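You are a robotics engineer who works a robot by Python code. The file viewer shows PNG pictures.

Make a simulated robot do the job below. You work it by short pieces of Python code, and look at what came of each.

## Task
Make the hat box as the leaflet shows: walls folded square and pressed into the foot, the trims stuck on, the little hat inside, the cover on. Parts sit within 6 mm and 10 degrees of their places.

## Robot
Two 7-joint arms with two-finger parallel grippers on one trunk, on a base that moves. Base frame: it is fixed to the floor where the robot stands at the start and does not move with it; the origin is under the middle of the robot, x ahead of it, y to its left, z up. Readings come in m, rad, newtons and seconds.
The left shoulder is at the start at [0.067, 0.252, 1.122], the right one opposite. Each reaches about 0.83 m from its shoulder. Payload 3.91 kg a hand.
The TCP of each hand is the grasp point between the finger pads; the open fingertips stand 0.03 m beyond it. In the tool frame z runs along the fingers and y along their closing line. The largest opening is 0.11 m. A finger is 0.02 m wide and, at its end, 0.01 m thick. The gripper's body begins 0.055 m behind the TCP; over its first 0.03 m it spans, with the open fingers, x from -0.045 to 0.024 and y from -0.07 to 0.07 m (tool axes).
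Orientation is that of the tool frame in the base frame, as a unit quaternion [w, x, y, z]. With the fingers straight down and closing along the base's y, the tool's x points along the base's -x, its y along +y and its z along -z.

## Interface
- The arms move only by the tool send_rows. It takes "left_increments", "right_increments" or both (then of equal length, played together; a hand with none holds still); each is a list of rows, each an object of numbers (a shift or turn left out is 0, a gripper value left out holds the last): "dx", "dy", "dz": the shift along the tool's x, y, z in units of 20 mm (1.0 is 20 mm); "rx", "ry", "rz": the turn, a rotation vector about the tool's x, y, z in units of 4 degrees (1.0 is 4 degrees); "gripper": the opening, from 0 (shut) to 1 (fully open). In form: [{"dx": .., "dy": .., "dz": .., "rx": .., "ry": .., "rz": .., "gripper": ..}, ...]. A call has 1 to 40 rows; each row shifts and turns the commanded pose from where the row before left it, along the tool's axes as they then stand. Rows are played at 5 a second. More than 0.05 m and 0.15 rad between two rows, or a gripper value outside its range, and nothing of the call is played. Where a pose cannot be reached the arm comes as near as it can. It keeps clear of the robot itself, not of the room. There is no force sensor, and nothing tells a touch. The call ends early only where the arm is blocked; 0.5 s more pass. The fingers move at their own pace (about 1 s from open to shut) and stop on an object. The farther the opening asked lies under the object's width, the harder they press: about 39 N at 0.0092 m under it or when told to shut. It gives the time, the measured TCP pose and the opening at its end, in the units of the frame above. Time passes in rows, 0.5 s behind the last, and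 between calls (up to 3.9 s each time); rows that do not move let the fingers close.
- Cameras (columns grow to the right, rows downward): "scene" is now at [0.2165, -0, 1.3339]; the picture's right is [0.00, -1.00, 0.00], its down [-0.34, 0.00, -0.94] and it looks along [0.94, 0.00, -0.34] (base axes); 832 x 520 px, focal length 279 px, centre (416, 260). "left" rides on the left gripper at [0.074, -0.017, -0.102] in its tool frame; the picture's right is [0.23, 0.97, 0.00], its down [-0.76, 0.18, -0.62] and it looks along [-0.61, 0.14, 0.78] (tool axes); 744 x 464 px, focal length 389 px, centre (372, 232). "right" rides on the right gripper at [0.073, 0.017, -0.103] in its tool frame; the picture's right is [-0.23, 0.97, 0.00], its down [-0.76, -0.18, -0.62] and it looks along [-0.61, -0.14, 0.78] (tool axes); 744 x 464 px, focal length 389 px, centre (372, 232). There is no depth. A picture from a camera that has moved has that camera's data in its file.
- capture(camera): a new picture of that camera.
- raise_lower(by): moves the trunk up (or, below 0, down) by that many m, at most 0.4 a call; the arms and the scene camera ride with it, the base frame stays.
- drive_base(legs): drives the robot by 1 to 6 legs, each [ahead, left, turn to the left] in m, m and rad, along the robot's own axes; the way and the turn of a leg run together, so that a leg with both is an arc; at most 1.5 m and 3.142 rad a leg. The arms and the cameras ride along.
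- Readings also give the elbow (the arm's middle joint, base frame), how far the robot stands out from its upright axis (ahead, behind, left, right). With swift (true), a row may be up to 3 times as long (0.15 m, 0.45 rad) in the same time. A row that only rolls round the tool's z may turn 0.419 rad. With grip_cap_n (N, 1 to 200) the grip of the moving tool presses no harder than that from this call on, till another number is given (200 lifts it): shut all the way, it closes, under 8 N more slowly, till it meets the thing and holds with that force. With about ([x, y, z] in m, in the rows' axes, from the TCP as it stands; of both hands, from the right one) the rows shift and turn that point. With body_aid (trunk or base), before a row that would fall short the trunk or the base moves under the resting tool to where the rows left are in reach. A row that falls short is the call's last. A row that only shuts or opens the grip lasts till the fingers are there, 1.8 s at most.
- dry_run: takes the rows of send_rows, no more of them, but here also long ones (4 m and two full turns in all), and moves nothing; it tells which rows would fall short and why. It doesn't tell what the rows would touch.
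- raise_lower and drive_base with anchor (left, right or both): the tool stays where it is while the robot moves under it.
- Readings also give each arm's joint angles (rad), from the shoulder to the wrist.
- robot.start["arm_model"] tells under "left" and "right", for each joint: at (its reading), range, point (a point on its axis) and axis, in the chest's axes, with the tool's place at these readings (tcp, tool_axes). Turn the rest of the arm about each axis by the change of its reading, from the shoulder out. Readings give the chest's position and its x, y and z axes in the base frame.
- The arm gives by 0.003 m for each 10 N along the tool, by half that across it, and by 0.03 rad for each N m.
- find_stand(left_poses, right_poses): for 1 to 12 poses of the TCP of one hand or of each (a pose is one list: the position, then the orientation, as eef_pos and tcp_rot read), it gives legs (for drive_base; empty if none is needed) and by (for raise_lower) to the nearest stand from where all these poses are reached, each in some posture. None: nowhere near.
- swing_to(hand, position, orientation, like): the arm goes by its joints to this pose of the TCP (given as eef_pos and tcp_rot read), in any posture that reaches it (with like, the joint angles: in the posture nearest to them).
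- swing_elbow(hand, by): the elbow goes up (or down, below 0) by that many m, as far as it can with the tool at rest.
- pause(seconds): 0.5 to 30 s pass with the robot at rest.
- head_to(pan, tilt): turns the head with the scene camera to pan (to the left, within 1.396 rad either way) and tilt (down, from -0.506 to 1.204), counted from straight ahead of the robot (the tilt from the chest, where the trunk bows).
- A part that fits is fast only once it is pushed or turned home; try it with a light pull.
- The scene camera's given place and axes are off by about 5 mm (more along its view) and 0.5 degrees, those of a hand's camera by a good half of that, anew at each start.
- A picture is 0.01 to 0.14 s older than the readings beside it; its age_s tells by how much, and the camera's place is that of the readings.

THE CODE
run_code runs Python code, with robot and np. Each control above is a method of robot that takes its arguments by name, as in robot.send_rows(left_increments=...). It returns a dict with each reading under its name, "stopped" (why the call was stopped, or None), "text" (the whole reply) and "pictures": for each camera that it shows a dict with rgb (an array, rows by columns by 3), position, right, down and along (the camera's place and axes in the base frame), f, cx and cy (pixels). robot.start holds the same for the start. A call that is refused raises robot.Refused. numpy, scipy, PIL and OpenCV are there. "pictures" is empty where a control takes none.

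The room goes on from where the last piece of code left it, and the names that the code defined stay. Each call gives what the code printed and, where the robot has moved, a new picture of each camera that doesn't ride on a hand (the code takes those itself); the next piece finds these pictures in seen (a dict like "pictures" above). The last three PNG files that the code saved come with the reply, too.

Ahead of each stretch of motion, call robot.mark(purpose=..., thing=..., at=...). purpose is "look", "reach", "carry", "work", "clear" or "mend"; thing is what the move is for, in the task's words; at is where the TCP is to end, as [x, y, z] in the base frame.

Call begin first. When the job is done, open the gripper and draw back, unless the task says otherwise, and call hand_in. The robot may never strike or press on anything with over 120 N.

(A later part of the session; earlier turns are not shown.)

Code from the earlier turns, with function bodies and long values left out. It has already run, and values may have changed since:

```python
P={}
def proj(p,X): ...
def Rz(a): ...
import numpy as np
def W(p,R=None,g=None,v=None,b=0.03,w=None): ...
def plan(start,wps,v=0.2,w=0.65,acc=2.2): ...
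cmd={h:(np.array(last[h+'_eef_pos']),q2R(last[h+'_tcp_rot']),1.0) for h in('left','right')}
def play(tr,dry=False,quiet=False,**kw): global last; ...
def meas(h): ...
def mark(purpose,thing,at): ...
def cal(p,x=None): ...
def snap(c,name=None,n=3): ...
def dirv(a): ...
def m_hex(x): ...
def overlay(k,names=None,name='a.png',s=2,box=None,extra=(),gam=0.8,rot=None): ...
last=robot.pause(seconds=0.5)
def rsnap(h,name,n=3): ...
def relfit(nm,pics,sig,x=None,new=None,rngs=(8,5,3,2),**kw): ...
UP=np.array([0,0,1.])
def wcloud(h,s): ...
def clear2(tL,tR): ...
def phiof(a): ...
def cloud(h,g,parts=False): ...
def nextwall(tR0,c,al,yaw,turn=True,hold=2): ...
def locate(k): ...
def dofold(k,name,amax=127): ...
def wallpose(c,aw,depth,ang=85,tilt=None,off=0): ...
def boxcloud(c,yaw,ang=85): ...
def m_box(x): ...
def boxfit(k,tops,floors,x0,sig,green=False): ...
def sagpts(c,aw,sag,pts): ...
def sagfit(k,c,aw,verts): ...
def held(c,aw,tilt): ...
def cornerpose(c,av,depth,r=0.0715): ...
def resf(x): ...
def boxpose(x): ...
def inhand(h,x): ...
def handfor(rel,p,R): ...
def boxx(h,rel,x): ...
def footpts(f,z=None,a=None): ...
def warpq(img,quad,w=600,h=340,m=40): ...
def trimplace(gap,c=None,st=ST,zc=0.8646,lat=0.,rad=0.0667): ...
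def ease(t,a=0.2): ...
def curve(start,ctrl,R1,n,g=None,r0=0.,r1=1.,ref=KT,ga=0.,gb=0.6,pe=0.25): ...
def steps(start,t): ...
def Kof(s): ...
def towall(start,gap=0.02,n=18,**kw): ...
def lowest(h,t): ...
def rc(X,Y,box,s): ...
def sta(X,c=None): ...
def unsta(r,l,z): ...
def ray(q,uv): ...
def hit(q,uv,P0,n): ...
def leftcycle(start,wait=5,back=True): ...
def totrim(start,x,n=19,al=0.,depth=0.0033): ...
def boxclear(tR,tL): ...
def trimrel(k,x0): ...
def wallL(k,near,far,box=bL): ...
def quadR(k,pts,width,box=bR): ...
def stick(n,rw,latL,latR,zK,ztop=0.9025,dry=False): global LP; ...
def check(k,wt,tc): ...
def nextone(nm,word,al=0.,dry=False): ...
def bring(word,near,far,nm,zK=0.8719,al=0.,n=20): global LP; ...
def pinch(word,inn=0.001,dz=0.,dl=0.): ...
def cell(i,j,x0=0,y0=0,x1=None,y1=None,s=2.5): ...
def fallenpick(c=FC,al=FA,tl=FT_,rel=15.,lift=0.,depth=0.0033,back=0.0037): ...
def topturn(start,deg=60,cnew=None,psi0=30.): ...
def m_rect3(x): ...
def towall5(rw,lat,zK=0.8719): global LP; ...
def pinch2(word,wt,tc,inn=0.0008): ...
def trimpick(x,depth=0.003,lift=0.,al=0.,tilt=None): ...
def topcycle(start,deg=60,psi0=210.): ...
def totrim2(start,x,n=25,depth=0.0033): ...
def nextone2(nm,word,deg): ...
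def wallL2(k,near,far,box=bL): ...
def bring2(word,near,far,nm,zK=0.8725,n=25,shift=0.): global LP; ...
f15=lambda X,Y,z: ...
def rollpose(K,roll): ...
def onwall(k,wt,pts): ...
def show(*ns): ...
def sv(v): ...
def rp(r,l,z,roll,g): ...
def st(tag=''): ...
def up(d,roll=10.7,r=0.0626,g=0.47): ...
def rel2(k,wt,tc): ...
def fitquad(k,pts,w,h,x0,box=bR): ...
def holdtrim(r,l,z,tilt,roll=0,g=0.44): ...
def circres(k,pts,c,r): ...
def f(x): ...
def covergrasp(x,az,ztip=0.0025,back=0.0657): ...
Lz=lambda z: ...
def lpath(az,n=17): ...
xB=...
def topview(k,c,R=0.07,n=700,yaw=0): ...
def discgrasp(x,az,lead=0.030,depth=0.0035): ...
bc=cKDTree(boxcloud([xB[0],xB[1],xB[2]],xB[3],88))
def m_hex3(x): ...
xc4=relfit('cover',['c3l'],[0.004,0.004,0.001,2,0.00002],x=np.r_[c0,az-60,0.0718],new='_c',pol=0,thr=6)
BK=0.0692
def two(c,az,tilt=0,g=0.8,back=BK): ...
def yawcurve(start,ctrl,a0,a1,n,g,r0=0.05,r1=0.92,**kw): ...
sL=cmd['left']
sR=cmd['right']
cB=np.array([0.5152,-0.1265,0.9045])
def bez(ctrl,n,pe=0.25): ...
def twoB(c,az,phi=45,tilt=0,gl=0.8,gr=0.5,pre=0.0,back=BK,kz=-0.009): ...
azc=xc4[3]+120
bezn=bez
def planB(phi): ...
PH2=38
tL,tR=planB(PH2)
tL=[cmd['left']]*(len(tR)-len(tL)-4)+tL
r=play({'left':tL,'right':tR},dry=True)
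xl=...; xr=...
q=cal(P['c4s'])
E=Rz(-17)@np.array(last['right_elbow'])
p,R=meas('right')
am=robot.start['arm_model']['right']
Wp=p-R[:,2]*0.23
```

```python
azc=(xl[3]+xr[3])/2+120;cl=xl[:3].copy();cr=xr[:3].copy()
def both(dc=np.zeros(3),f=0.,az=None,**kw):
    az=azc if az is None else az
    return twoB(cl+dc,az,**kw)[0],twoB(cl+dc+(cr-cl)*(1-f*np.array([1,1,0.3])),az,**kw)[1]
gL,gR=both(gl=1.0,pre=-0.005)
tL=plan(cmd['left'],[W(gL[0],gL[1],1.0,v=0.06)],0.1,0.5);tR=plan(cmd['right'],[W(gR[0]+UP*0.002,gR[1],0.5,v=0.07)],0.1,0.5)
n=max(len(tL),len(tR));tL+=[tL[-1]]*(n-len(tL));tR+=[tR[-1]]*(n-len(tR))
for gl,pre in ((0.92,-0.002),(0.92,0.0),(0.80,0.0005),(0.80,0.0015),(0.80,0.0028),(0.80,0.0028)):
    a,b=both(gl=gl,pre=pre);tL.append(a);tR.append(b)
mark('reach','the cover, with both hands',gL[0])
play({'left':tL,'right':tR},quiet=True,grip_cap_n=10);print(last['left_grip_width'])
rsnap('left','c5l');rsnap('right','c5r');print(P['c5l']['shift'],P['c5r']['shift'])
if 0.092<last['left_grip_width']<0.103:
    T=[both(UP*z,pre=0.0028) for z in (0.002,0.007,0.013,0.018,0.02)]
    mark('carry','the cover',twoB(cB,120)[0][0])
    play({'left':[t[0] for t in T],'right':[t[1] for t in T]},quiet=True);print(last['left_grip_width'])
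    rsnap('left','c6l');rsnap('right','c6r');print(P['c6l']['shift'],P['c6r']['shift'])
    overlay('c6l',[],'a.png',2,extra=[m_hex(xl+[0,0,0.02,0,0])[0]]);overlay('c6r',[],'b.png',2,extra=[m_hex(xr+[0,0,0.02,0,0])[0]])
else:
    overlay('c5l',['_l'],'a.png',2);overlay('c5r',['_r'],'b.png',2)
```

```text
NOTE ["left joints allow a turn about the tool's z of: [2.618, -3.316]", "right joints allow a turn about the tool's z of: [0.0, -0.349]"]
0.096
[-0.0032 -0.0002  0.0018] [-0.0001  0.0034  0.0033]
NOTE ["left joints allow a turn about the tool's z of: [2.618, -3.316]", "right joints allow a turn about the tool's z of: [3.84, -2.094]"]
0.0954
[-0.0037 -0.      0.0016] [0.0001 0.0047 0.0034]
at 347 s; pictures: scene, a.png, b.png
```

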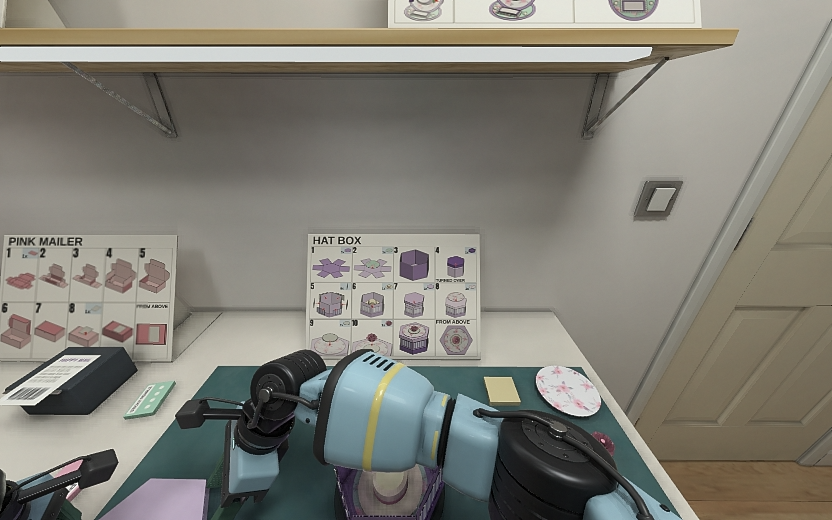

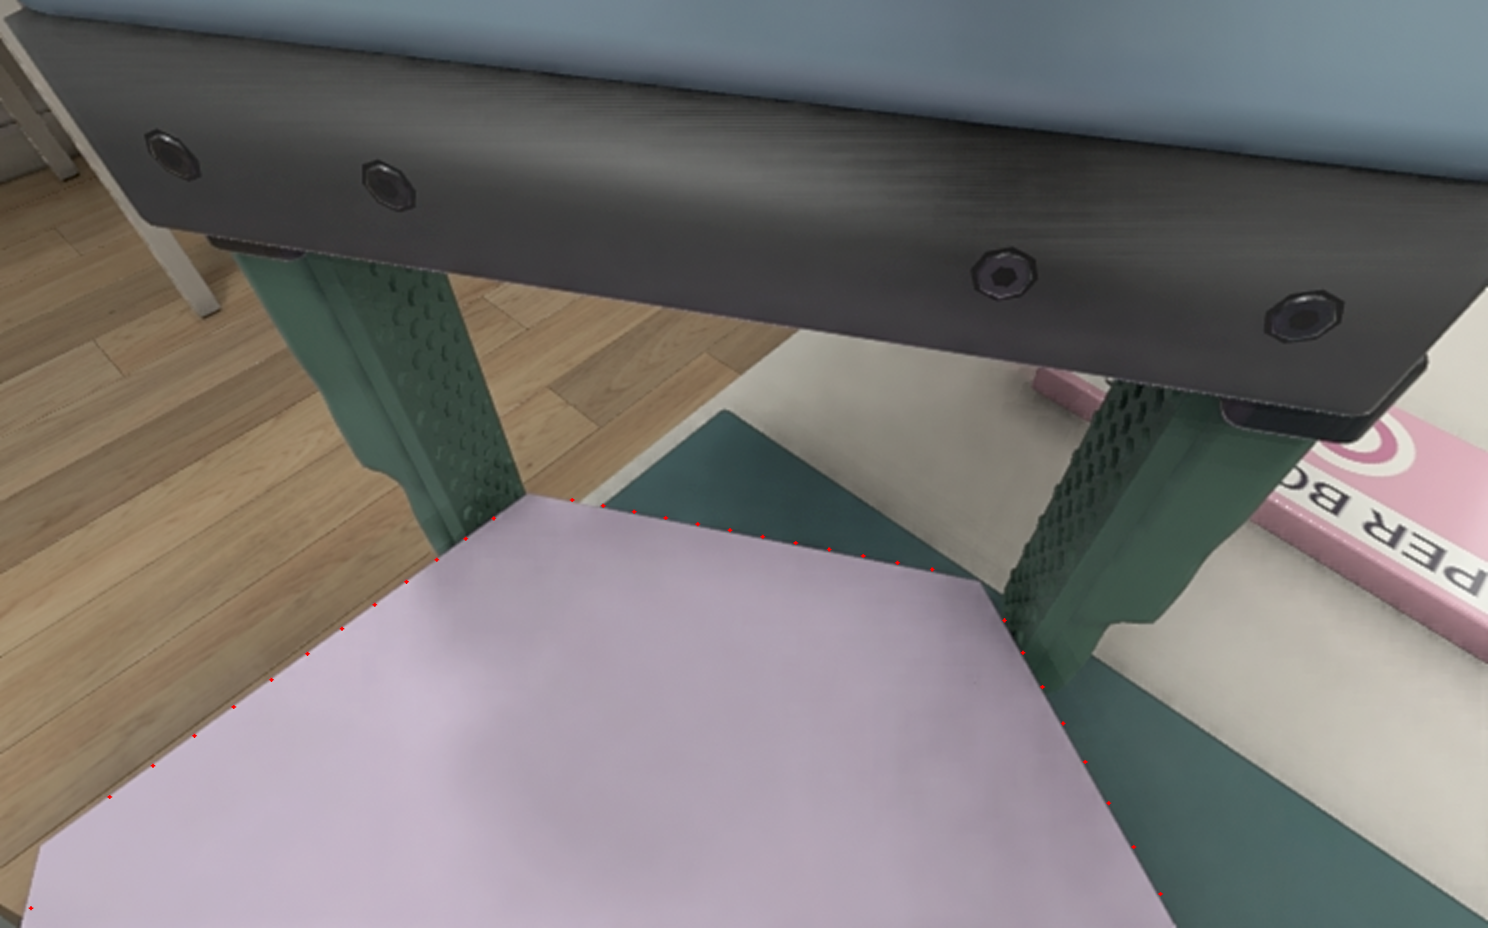

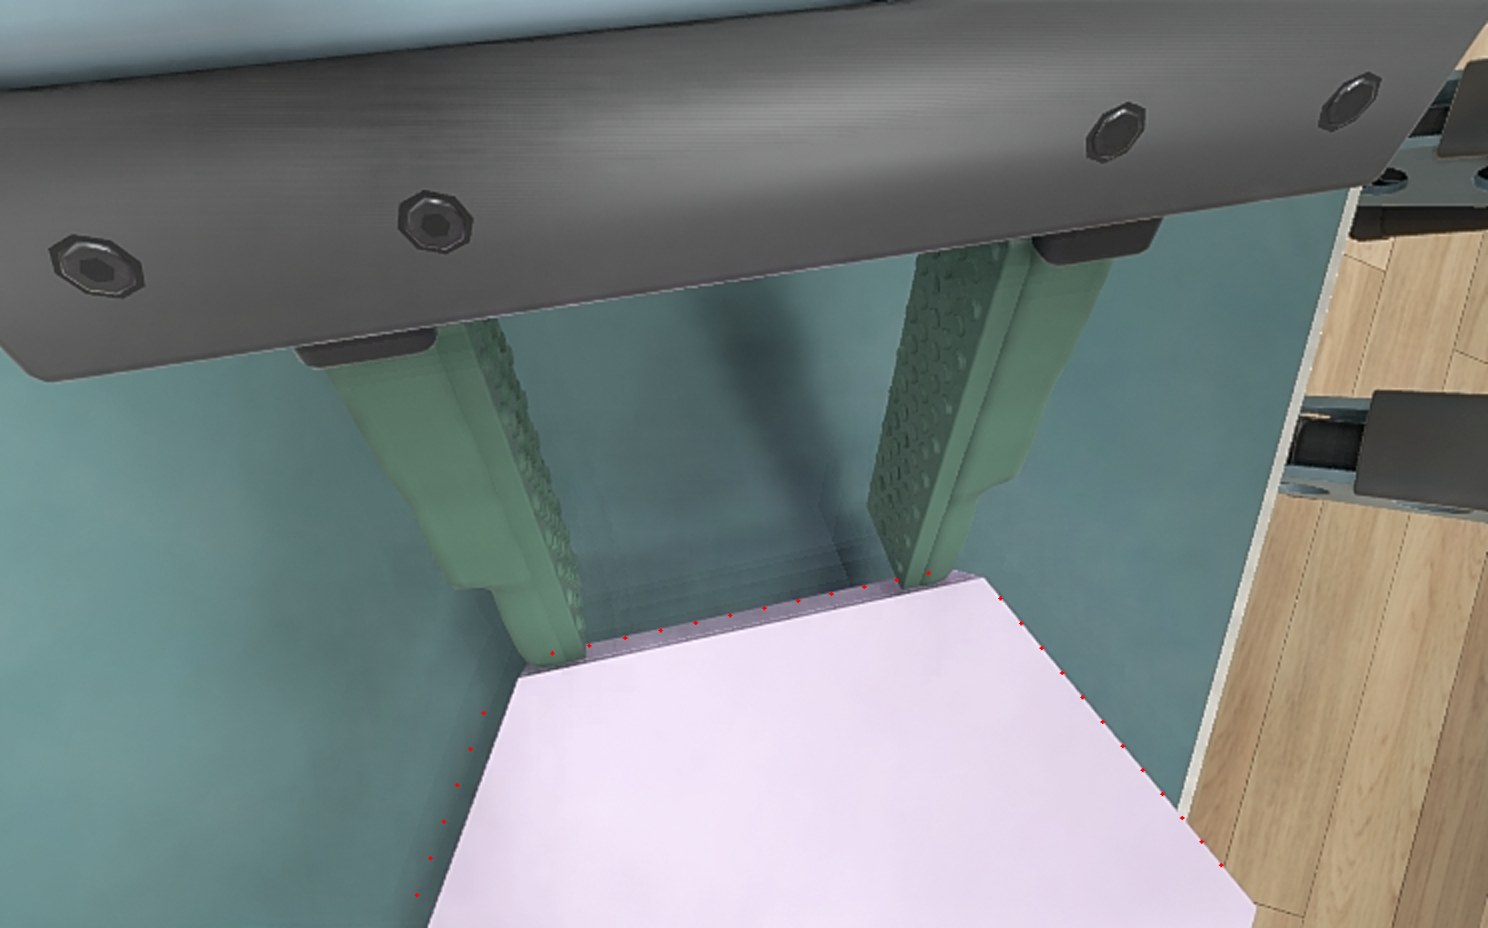

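```python
def covfit(k,c,az,new,sig=(0.004,0.004,0.003,2,0.00002,3,3)):
    return relfit('cover',[k],list(sig),x=np.r_[c[:3],az-120,0.0718,0,0],fn=m_hex3,new=new,pol=0,thr=6)
a=covfit('c6l',cl+UP*0.02,azc,'_l');b=covfit('c6r',cr+UP*0.02+dirv(azc)*0.003+dirv(azc+90)*0.002,azc,'_r')
c0=cl+UP*0.02;cT=np.array([0.5152,-0.1268,0.9025+0.0162+0.011])
N=17;Cs=bezn([c0,c0+UP*0.075,c0+UP*0.11+np.array([0.02,-0.06,0]),cT+UP*0.025+np.array([-0.02,0.09,0]),cT+UP*0.022,cT],N)
T=[]
for i,c in enumerate(Cs):
    f=np.clip(np.linalg.norm((c-c0)[:2])/np.linalg.norm((cT-c0)[:2]),0,1)
    T.append(both(c-cl,f=f*0.8,az=azc+(119.9-azc)*f,pre=0.0028))
tL=[t[0] for t in T];tR=[t[1] for t in T]
rimc=m_hex([0,0,-0.0162,0,0.0718])[0]
print(steps(cmd['left'],tL),clear2(tL,tR).min(),np.round([bc.query(c+rimc)[0].min()*1000 for c in Cs]),np.round([bc.query(wcloud('right',s))[0].min()*1000 for s in tR]))
r=play({'left':tL,'right':tR},dry=True)
if 'every row is in reach' in r['text'] and abs(a[2]-cl[2]-0.02)<0.004 and abs(b[2]-cr[2]-0.02)<0.004:
    play({'left':tL,'right':tR})
    rsnap('left','c7l');rsnap('right','c7r');snap('scene','c7s');print(P['c7l']['shift'],P['c7r']['shift'])
    a=covfit('c7l',cT,119.9,'_l');b=covfit('c7r',cT+(cr-cl)*np.array([0.2,0.2,0.76])+dirv(120)*0.003,119.9,'_r')
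    overlay('c7l',['_l'],'a.png',2);overlay('c7r',['_r'],'b.png',2);overlay('c7s',[],'c.png',6,(290,370,490,520),gam=0.6)
```

```text
_l [ 0.4398  0.1844  0.8467 -1.2961  0.0718 -0.1095 -0.1345] c6l:27/0.04
_r [ 0.4404  0.1888  0.8466 -1.2238  0.0718 -0.3905 -0.0832] c6r:27/0.02
(np.float64(0.0274), 0.002) 25 [172. 170. 163. 146. 124.  99.  76.  53.  33.  28.  29.  29.  28.  25.  21.  15.  10.] [54. 58. 63. 62. 55. 54. 60. 43. 29. 34. 30. 32. 30. 26. 22. 21. 18.]
17 rows; dry: every row is in reach
NOTE ["left joints allow a turn about the tool's z of: [3.316, -2.443]", "right joints allow a turn about the tool's z of: [4.887, -1.92]"]
left p [ 0.4828 -0.0655  0.9445] err mm [ 2.1  1.3 -1.8] rot err deg [ 0.05  0.25 -0.33] grip 0.0947 
   q [2.131, 0.56, -1.625, 2.073, -1.517, 1.531, 0.459] elbow [0.3444, 0.356, 1.1462]
right p [ 0.564  -0.2127  0.9436] err mm [ 0.7 -4.  -1. ] rot err deg [-0.39  0.36 -0.26] grip 0.0553 
   q [1.751, 0.499, -1.22, 1.562, -1.258, 1.456, -1.077] elbow [0.5737, -0.4013, 1.0434]
t 350.7 stopped None chest [0.1618, -0.121, 1.1337] [0.846, 0.2579, -0.4667]
[-0.0031 -0.0004  0.0027] [0.0003 0.0041 0.0013]
_l [ 0.5152 -0.1282  0.9303 -0.6235  0.0718 -0.4543 -0.047 ] c7l:27/0.04
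_r [ 0.5162 -0.1228  0.9296 -0.4724  0.0718 -0.2614 -0.0729] c7r:26/0.03
at 351 s; pictures: scene, a.png, b.png, c.png
```

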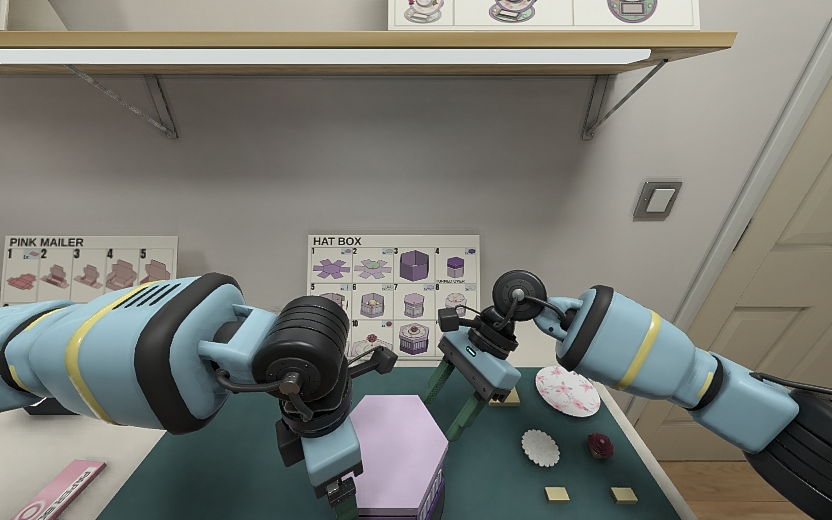

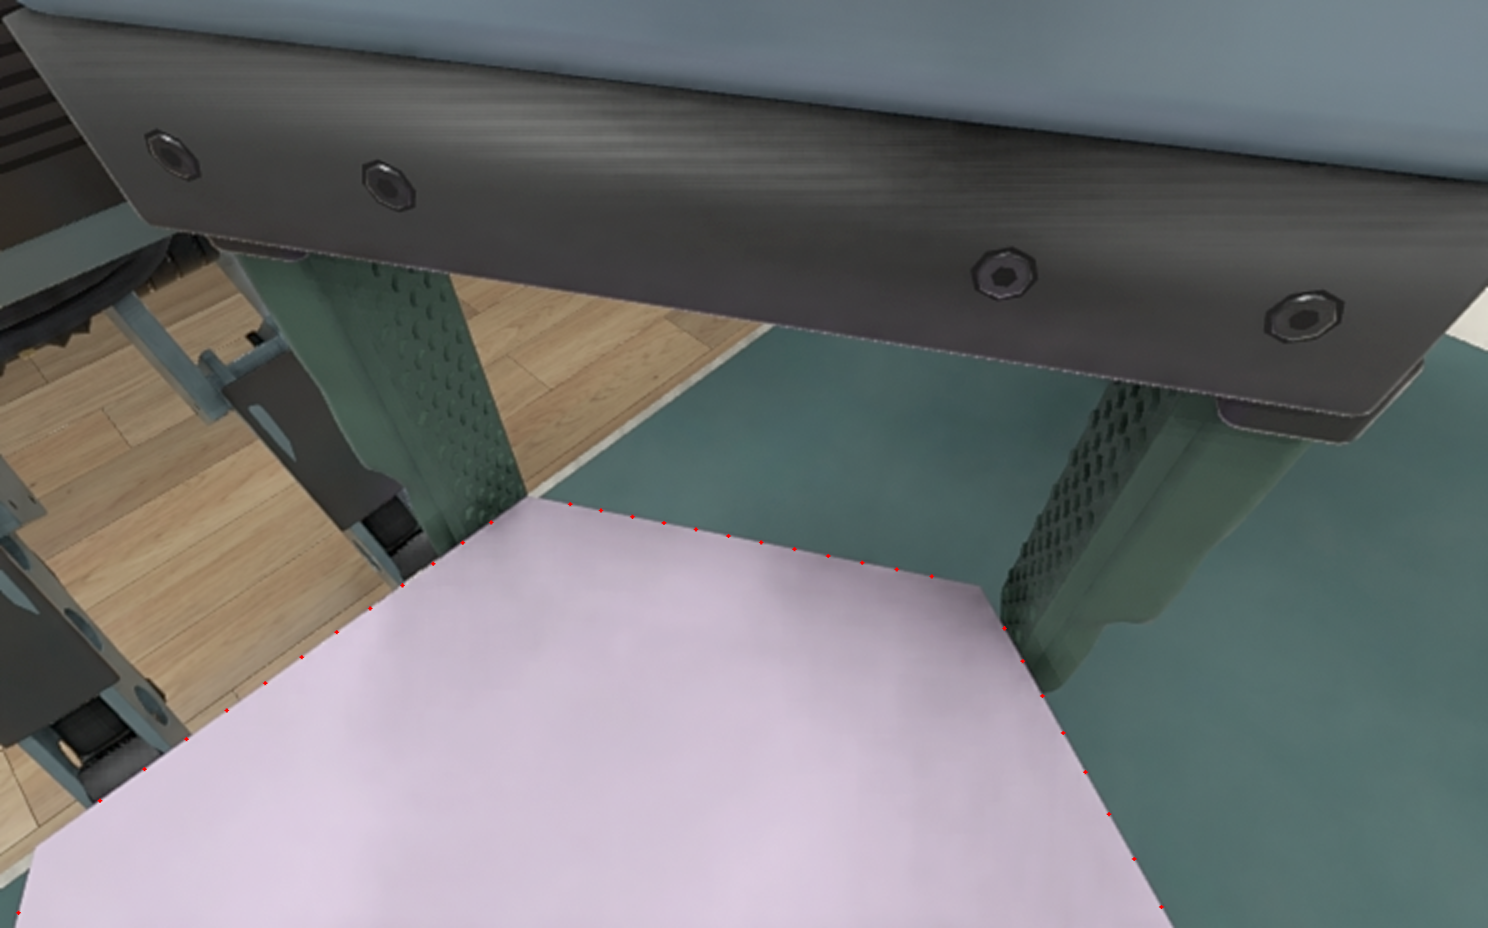

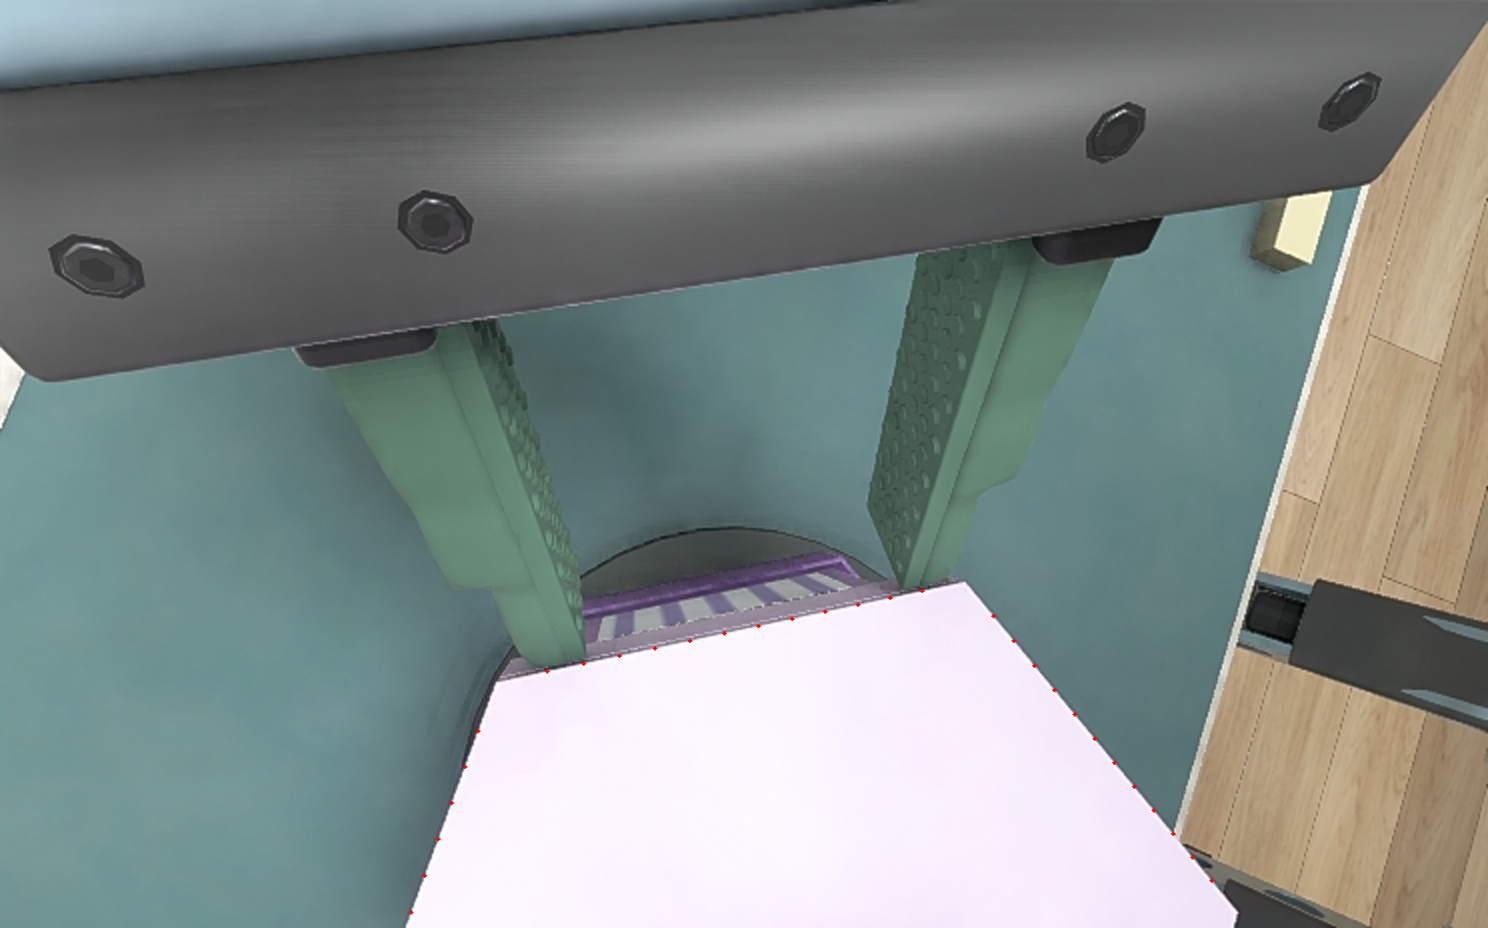

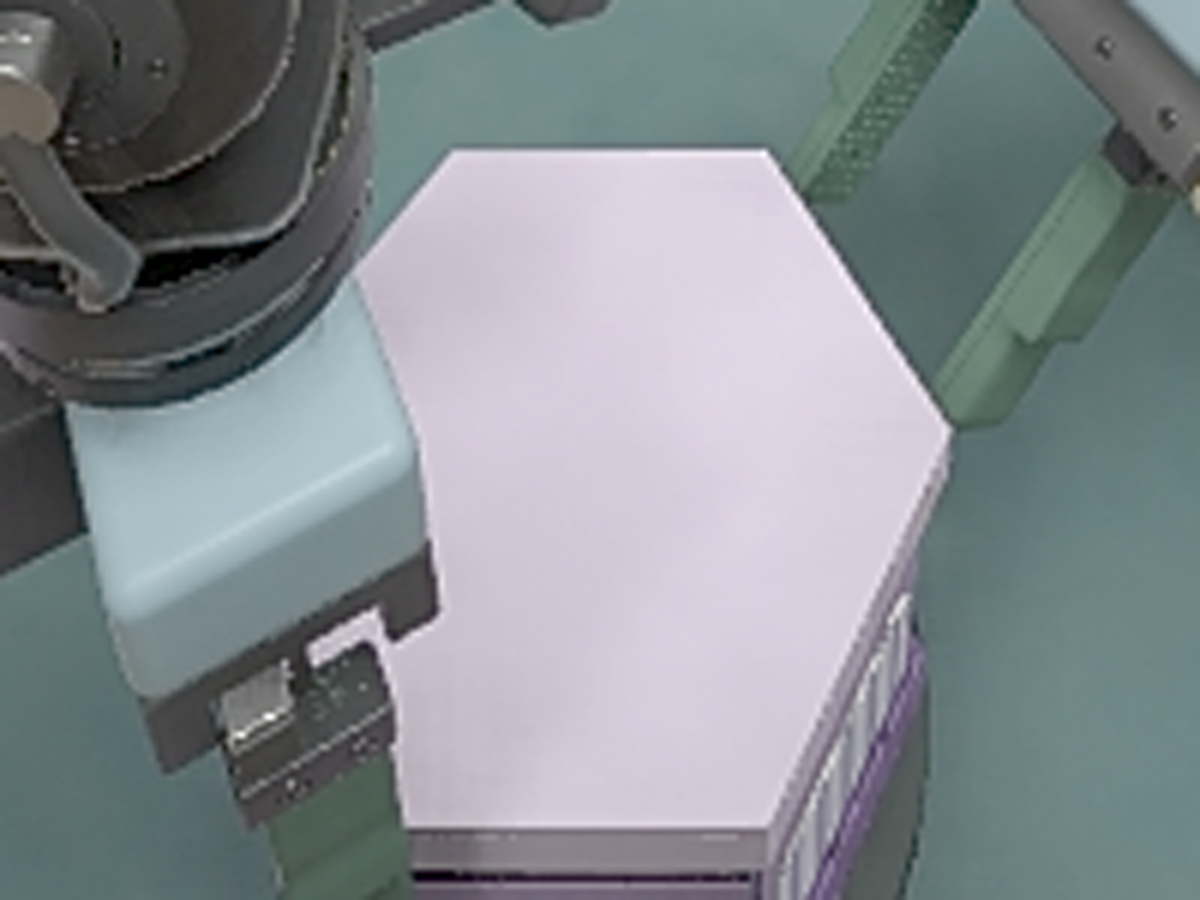

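```python
def sc(X,Y,box,s): return np.array([box[0]+(X+0.5)/s-0.5,box[1]+(Y+0.5)/s-0.5])
bx=(320,400,460,520);q=cal(P['c3s'])
lines={0:[(400,76),(760,76)],60:[(375,82),(103,422)],120:[(98,452),(226,915)],180:[(255,932),(765,932)],240:[(985,443),(778,905)],300:[(770,88),(983,428)]}
cS=np.array([0.5157,-0.127,0.9]);ds={}
for az_,pts in lines.items():
    X=np.array([hit(q,sc(*p_,bx,8),cS,UP) for p_ in pts]);ds[az_]=(X-cS)@dirv(az_)
print({k:np.round(v*1000,1) for k,v in ds.items()})
A_=np.array([list(dirv(k)[:2])+[1] for k in ds]);sol=np.linalg.lstsq(A_,np.array([v.mean() for v in ds.values()]),rcond=None)[0];print('tops centre',np.round(cS[:2]+sol[:2],4),'apothem',round(sol[2],4))
for k in ('c3s','c7s'):
    x=relfit('doily',[k],[.004,.004,1e-6,1e-6],new='_d');x=relfit('pink',[k],[.004,.004,1e-6,1e-6],new='_d',pol=1,thr=15)
xs=relfit('cover',['c7s'],[0.004,0.004,0.003,2,0.00002],x=[0.516,-0.127,0.928,-0.5,0.0718],new='_s',pol=1,thr=8)
xs2=relfit('cover',['c7s'],[0.004,0.004,1e-6,2,0.0005],x=[0.516,-0.127,0.928,-0.5,0.0718],new='_s',pol=1,thr=8)
print('h3r shift',P['h3r']['shift'],'box',xB[:3]-P['h3r']['shift'])
overlay('c7r',[],'a.png',8,(280,140,480,270),gam=0.6,extra=[m_hex([0.5162-0.001,-0.1228,0.8415,-0.2,0.0695])[0]])
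overlay('c7s',['_s'],'b.png',8,(320,380,460,520),gam=0.6)
```

```text
{0: array([67.6, 67.4]), 60: array([68. , 68.8]), 120: array([68. , 68.8]), 180: array([67.1, 67.4]), 240: array([66. , 66.2]), 300: array([65.9, 66.1])}
tops centre [ 0.5158 -0.1256] apothem 0.0673
_d [ 0.5704 -0.3765  0.8214  0.0298] c3s:60/0.24
_d [ 0.6847 -0.4771  0.8205  0.0602] c3s:43/0.18
_d [ 0.5703 -0.3763  0.8214  0.0298] c7s:60/0.27
_d [ 0.6847 -0.4769  0.8205  0.0602] c7s:59/0.11
_s [ 0.5172 -0.126   0.9288 -0.3364  0.0718] c7s:60/0.12
_s [ 0.5177 -0.126   0.928  -0.3362  0.0719] c7s:60/0.12
h3r shift [0.     0.0017 0.0019] box [ 0.5149 -0.1294  0.8238]
at 351 s; pictures: a.png, b.png
```

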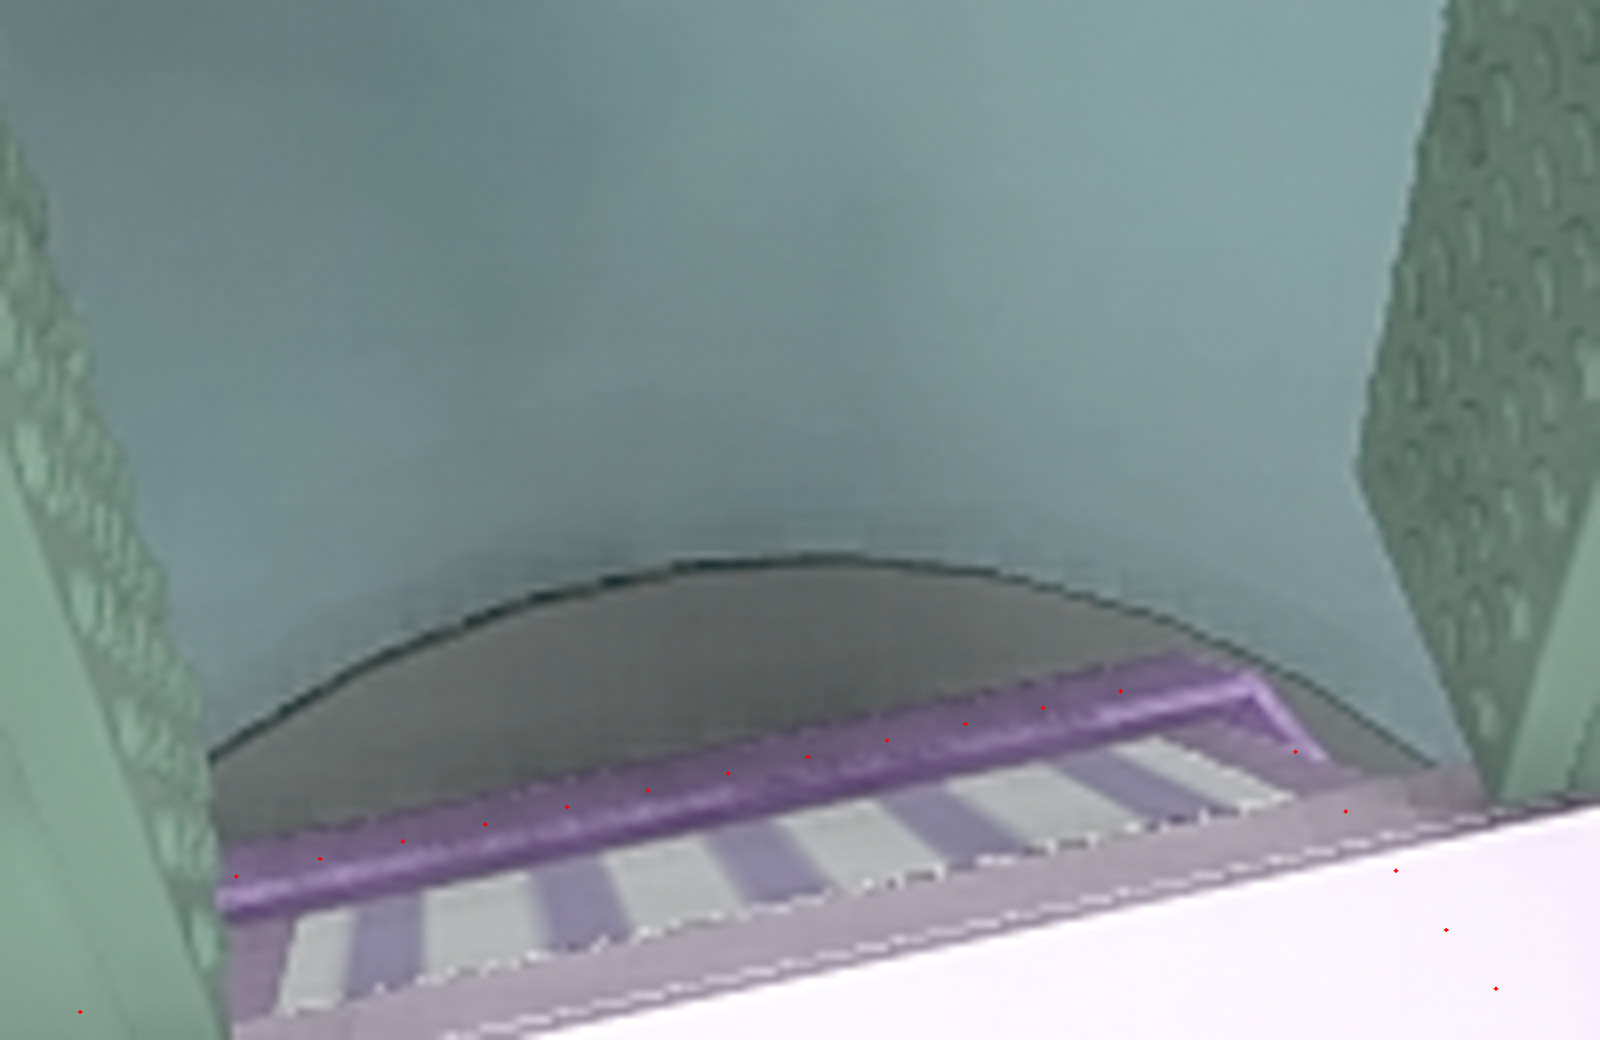

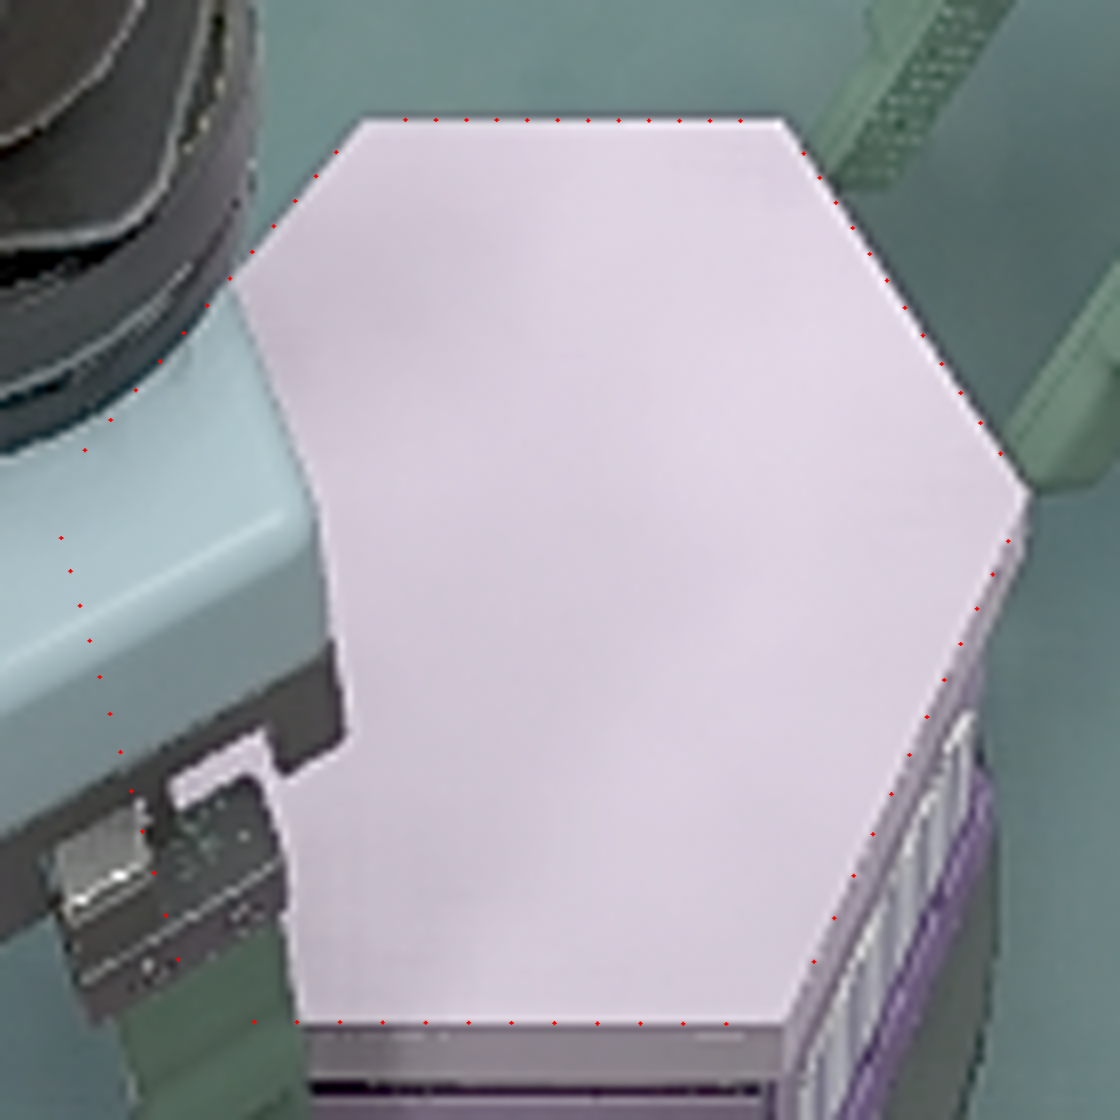

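```python
q=cal(P['c7r']);bx=(280,140,480,270)
zt_=0.9296-0.0282   # wall top in this picture's frame
Xc=hit(q,rc(1258,674,bx,8),[0,0,zt_-0.0600],UP);Xe=hit(q,rc(230,884,bx,8),[0,0,zt_-0.0600],UP)
print('foot centre',np.round(Xc-dirv(-90.2)*0.0695/np.cos(np.pi/6),4),'edge az',np.degrees(np.arctan2(*(Xe-Xc)[1::-1]))-90)
T2=np.array([hit(q,rc(*X,bx,8),[0,0,zt_-0.0527],UP) for X in [(297,922),(1138,741)]]);print('box centre by trim',np.round(T2.mean(0)-dirv(-60.2)*0.0674,4),np.linalg.norm(T2[0]-T2[1]))
print('cover',np.round(b[:3],4))
# near side in the scene picture: bottom edge of the cover's rim and the top of the near wall
q=cal(P['c7s']);bx=(320,380,460,520)
print('near rim bottom z',hit(q,sc(550,1082,bx,8),[xs[0]-0.0718,0,0],[1,0,0]),'near wall top w',hit(q,sc(550,1099,bx,8),[0,0,0.9005],UP))
```

```text
foot centre [ 0.5127 -0.1232  0.8414] edge az -60.484836964961985
box centre by trim [ 0.5135 -0.1229  0.8487] 0.05932245256449146
cover [ 0.5162 -0.1228  0.9296]
near rim bottom z [ 0.4454 -0.1333  0.9114] near wall top w [ 0.4476 -0.1327  0.9005]
at 351 s; pictures: none, as the robot has not moved
```

```python
cN=cT+np.array([-0.0022,0.0009,0]);azN=120.1
def covpose(dz,dxy=(0,0),**kw):
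    kw.setdefault('pre',0.0028);return both(cN+np.array([dxy[0],dxy[1],dz])-cl,f=0.8,az=azN,**kw)
T=[covpose(z) for z in (-0.002,-0.006,-0.0095,-0.0125,-0.015,-0.017)]
mark('work','the cover: onto the box',covpose(-0.028)[0][0])
play({'left':[t[0] for t in T],'right':[t[1] for t in T]})
rsnap('left','c8l');rsnap('right','c8r');snap('scene','c8s');print(P['c8l']['shift'],P['c8r']['shift'])
a8=covfit('c8l',a[:3]+cN-cT-UP*0.017,119.9,'_l');b8=covfit('c8r',b[:3]+cN-cT-UP*0.017,119.9,'_r')
xs=relfit('cover',['c8s'],[0.004,0.004,0.003,2,0.00002],x=[0.515,-0.125,0.912,-0.3,0.0718],new='_s',pol=1,thr=8)
overlay('c8r',[],'a.png',8,(280,140,480,270),gam=0.6);overlay('c8s',['_s'],'b.png',8,(320,380,460,520),gam=0.6)
```

```text
NOTE ["left joints allow a turn about the tool's z of: [3.491, -2.443]", "right joints allow a turn about the tool's z of: [4.887, -1.92]"]
left p [ 0.4787 -0.0647  0.9272] err mm [ 0.4  1.3 -2.1] rot err deg [0.29 0.36 0.08] grip 0.0946 
   q [2.101, 0.559, -1.644, 2.084, -1.557, 1.513, 0.48] elbow [0.3493, 0.3573, 1.1357]
right p [ 0.5616 -0.2121  0.9241] err mm [ 0.3 -4.5 -3.5] rot err deg [-0.21  0.17 -0.05] grip 0.0553 
   q [1.721, 0.501, -1.23, 1.564, -1.279, 1.433, -1.098] elbow [0.5692, -0.4013, 1.0345]
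t 352.5 stopped None chest [0.1619, -0.121, 1.1336] [0.8459, 0.2579, -0.4669]
[-0.0046  0.0005  0.0024] [-0.0012  0.004   0.0012]
_l [ 0.5135 -0.1273  0.9131 -0.1295  0.0718 -0.1831 -0.1131] c8l:27/0.05
_r [ 0.5136 -0.1222  0.9125  0.2584  0.0718 -0.5202  0.1066] c8r:26/0.01
_s [ 0.5159 -0.1257  0.9098  0.3788  0.0718] c8s:47/0.08
at 352 s; pictures: scene, a.png, b.png
```

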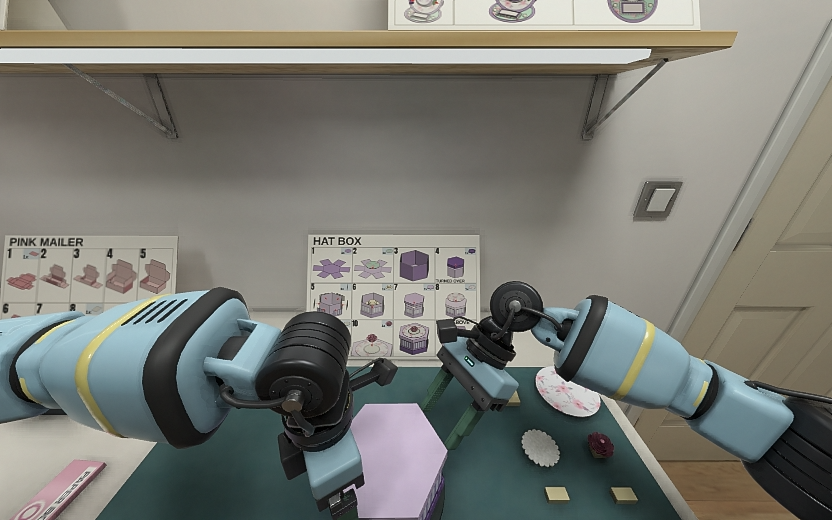

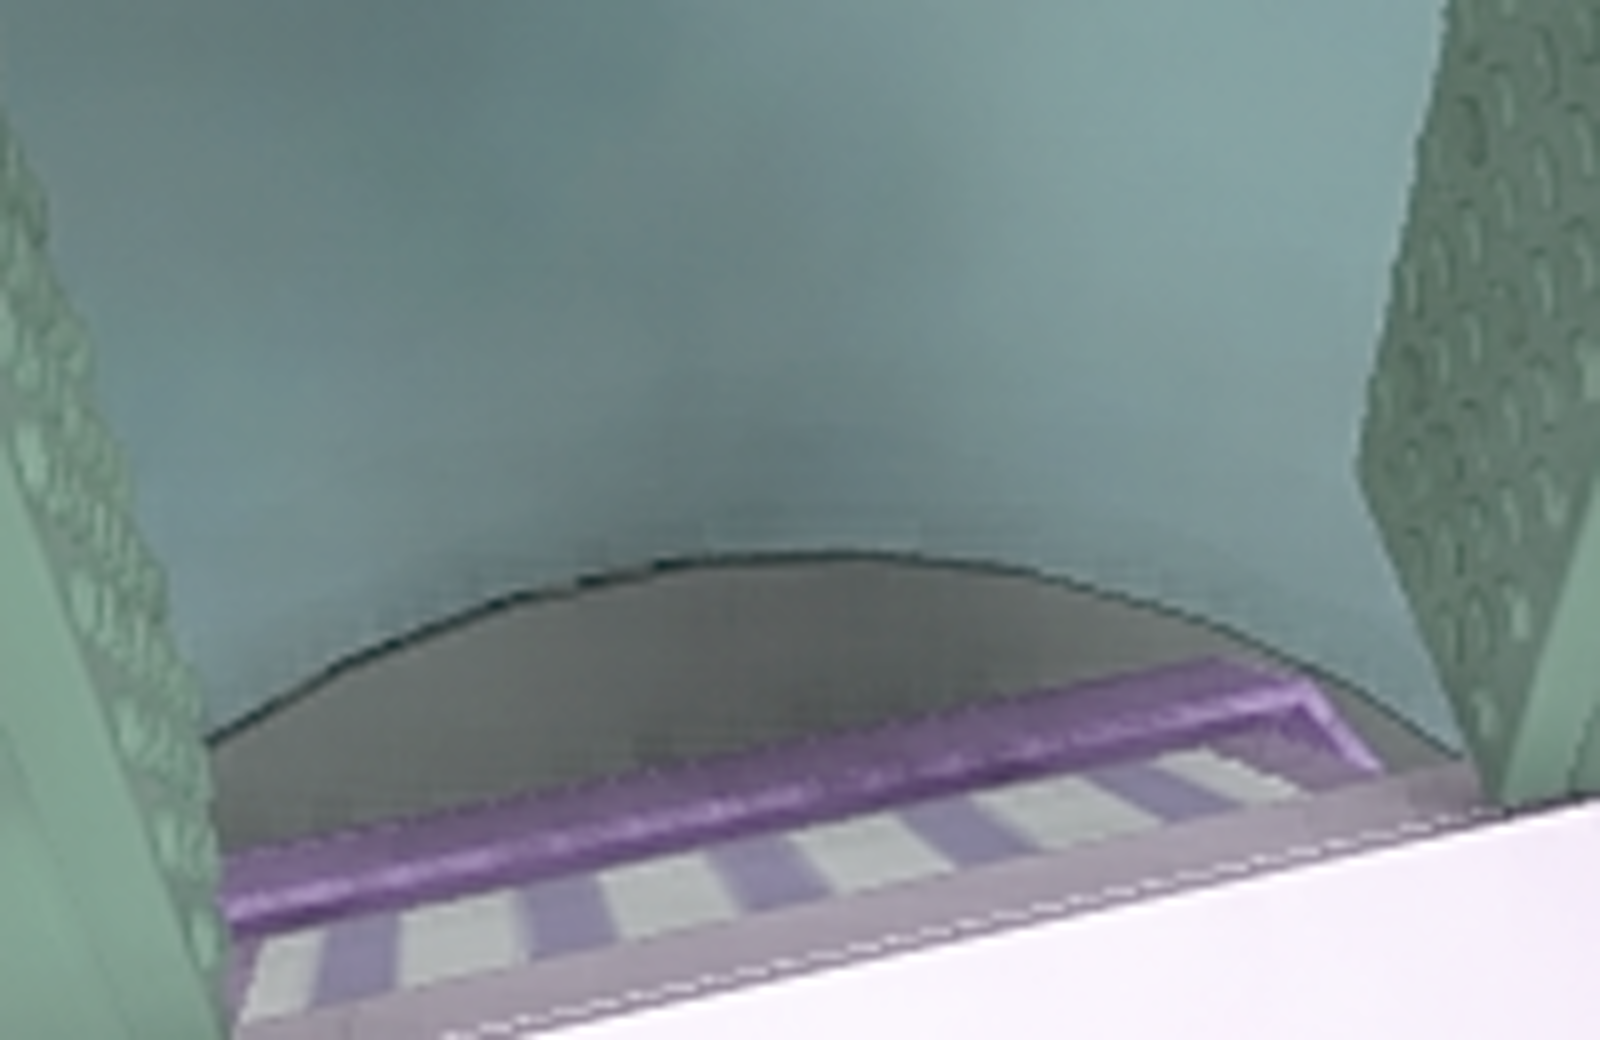

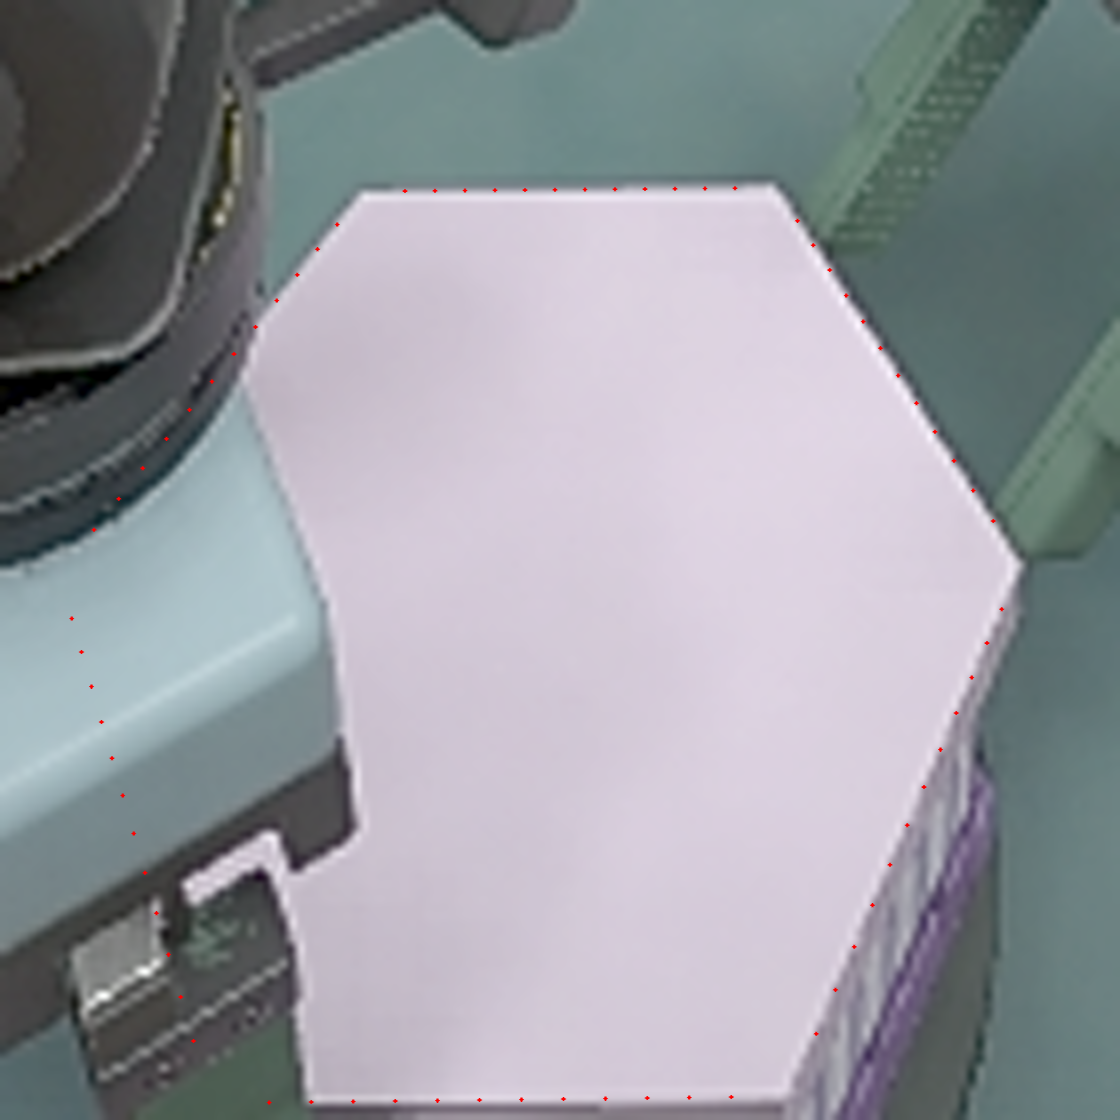

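```python
T=[covpose(z,(-0.0003,0)) for z in (-0.020,-0.023,-0.0255,-0.0275)]
play({'left':[t[0] for t in T],'right':[t[1] for t in T]},quiet=True)
rsnap('left','c9l');rsnap('right','c9r');snap('scene','c9s');print(P['c9l']['shift'],P['c9r']['shift'])
a9=covfit('c9l',a8[:3]-UP*0.009,119.9,'_l');b9=covfit('c9r',b8[:3]-UP*0.009,119.9,'_r')
xs=relfit('cover',['c9s'],[0.004,0.004,0.003,2,0.00002],x=[0.515,-0.125,0.902,-0.3,0.0718],new='_s',pol=1,thr=8)
overlay('c9s',['_s'],'b.png',8,(320,380,460,520),gam=0.6)
print(np.round([Kof(cmd['right']),cmd['left'][0]],4))
```

```text
NOTE ["left joints allow a turn about the tool's z of: [3.491, -2.443]", "right joints allow a turn about the tool's z of: [4.887, -1.92]"]
[-0.0028 -0.002  -0.0013] [-0.0011  0.0047  0.0031]
_l [ 0.5134 -0.1277  0.904  -0.151   0.0718 -0.0395 -0.1161] c9l:27/0.04
_r [ 0.5134 -0.1222  0.9064  0.0056  0.0718 -0.35   -0.0465] c9r:26/0.03
_s [ 0.5192 -0.1271  0.8988  0.6469  0.0718] c9s:48/0.33
[[ 0.5481 -0.1852  0.8996]
 [ 0.478  -0.066   0.9188]]
at 354 s; pictures: scene, b.png
```

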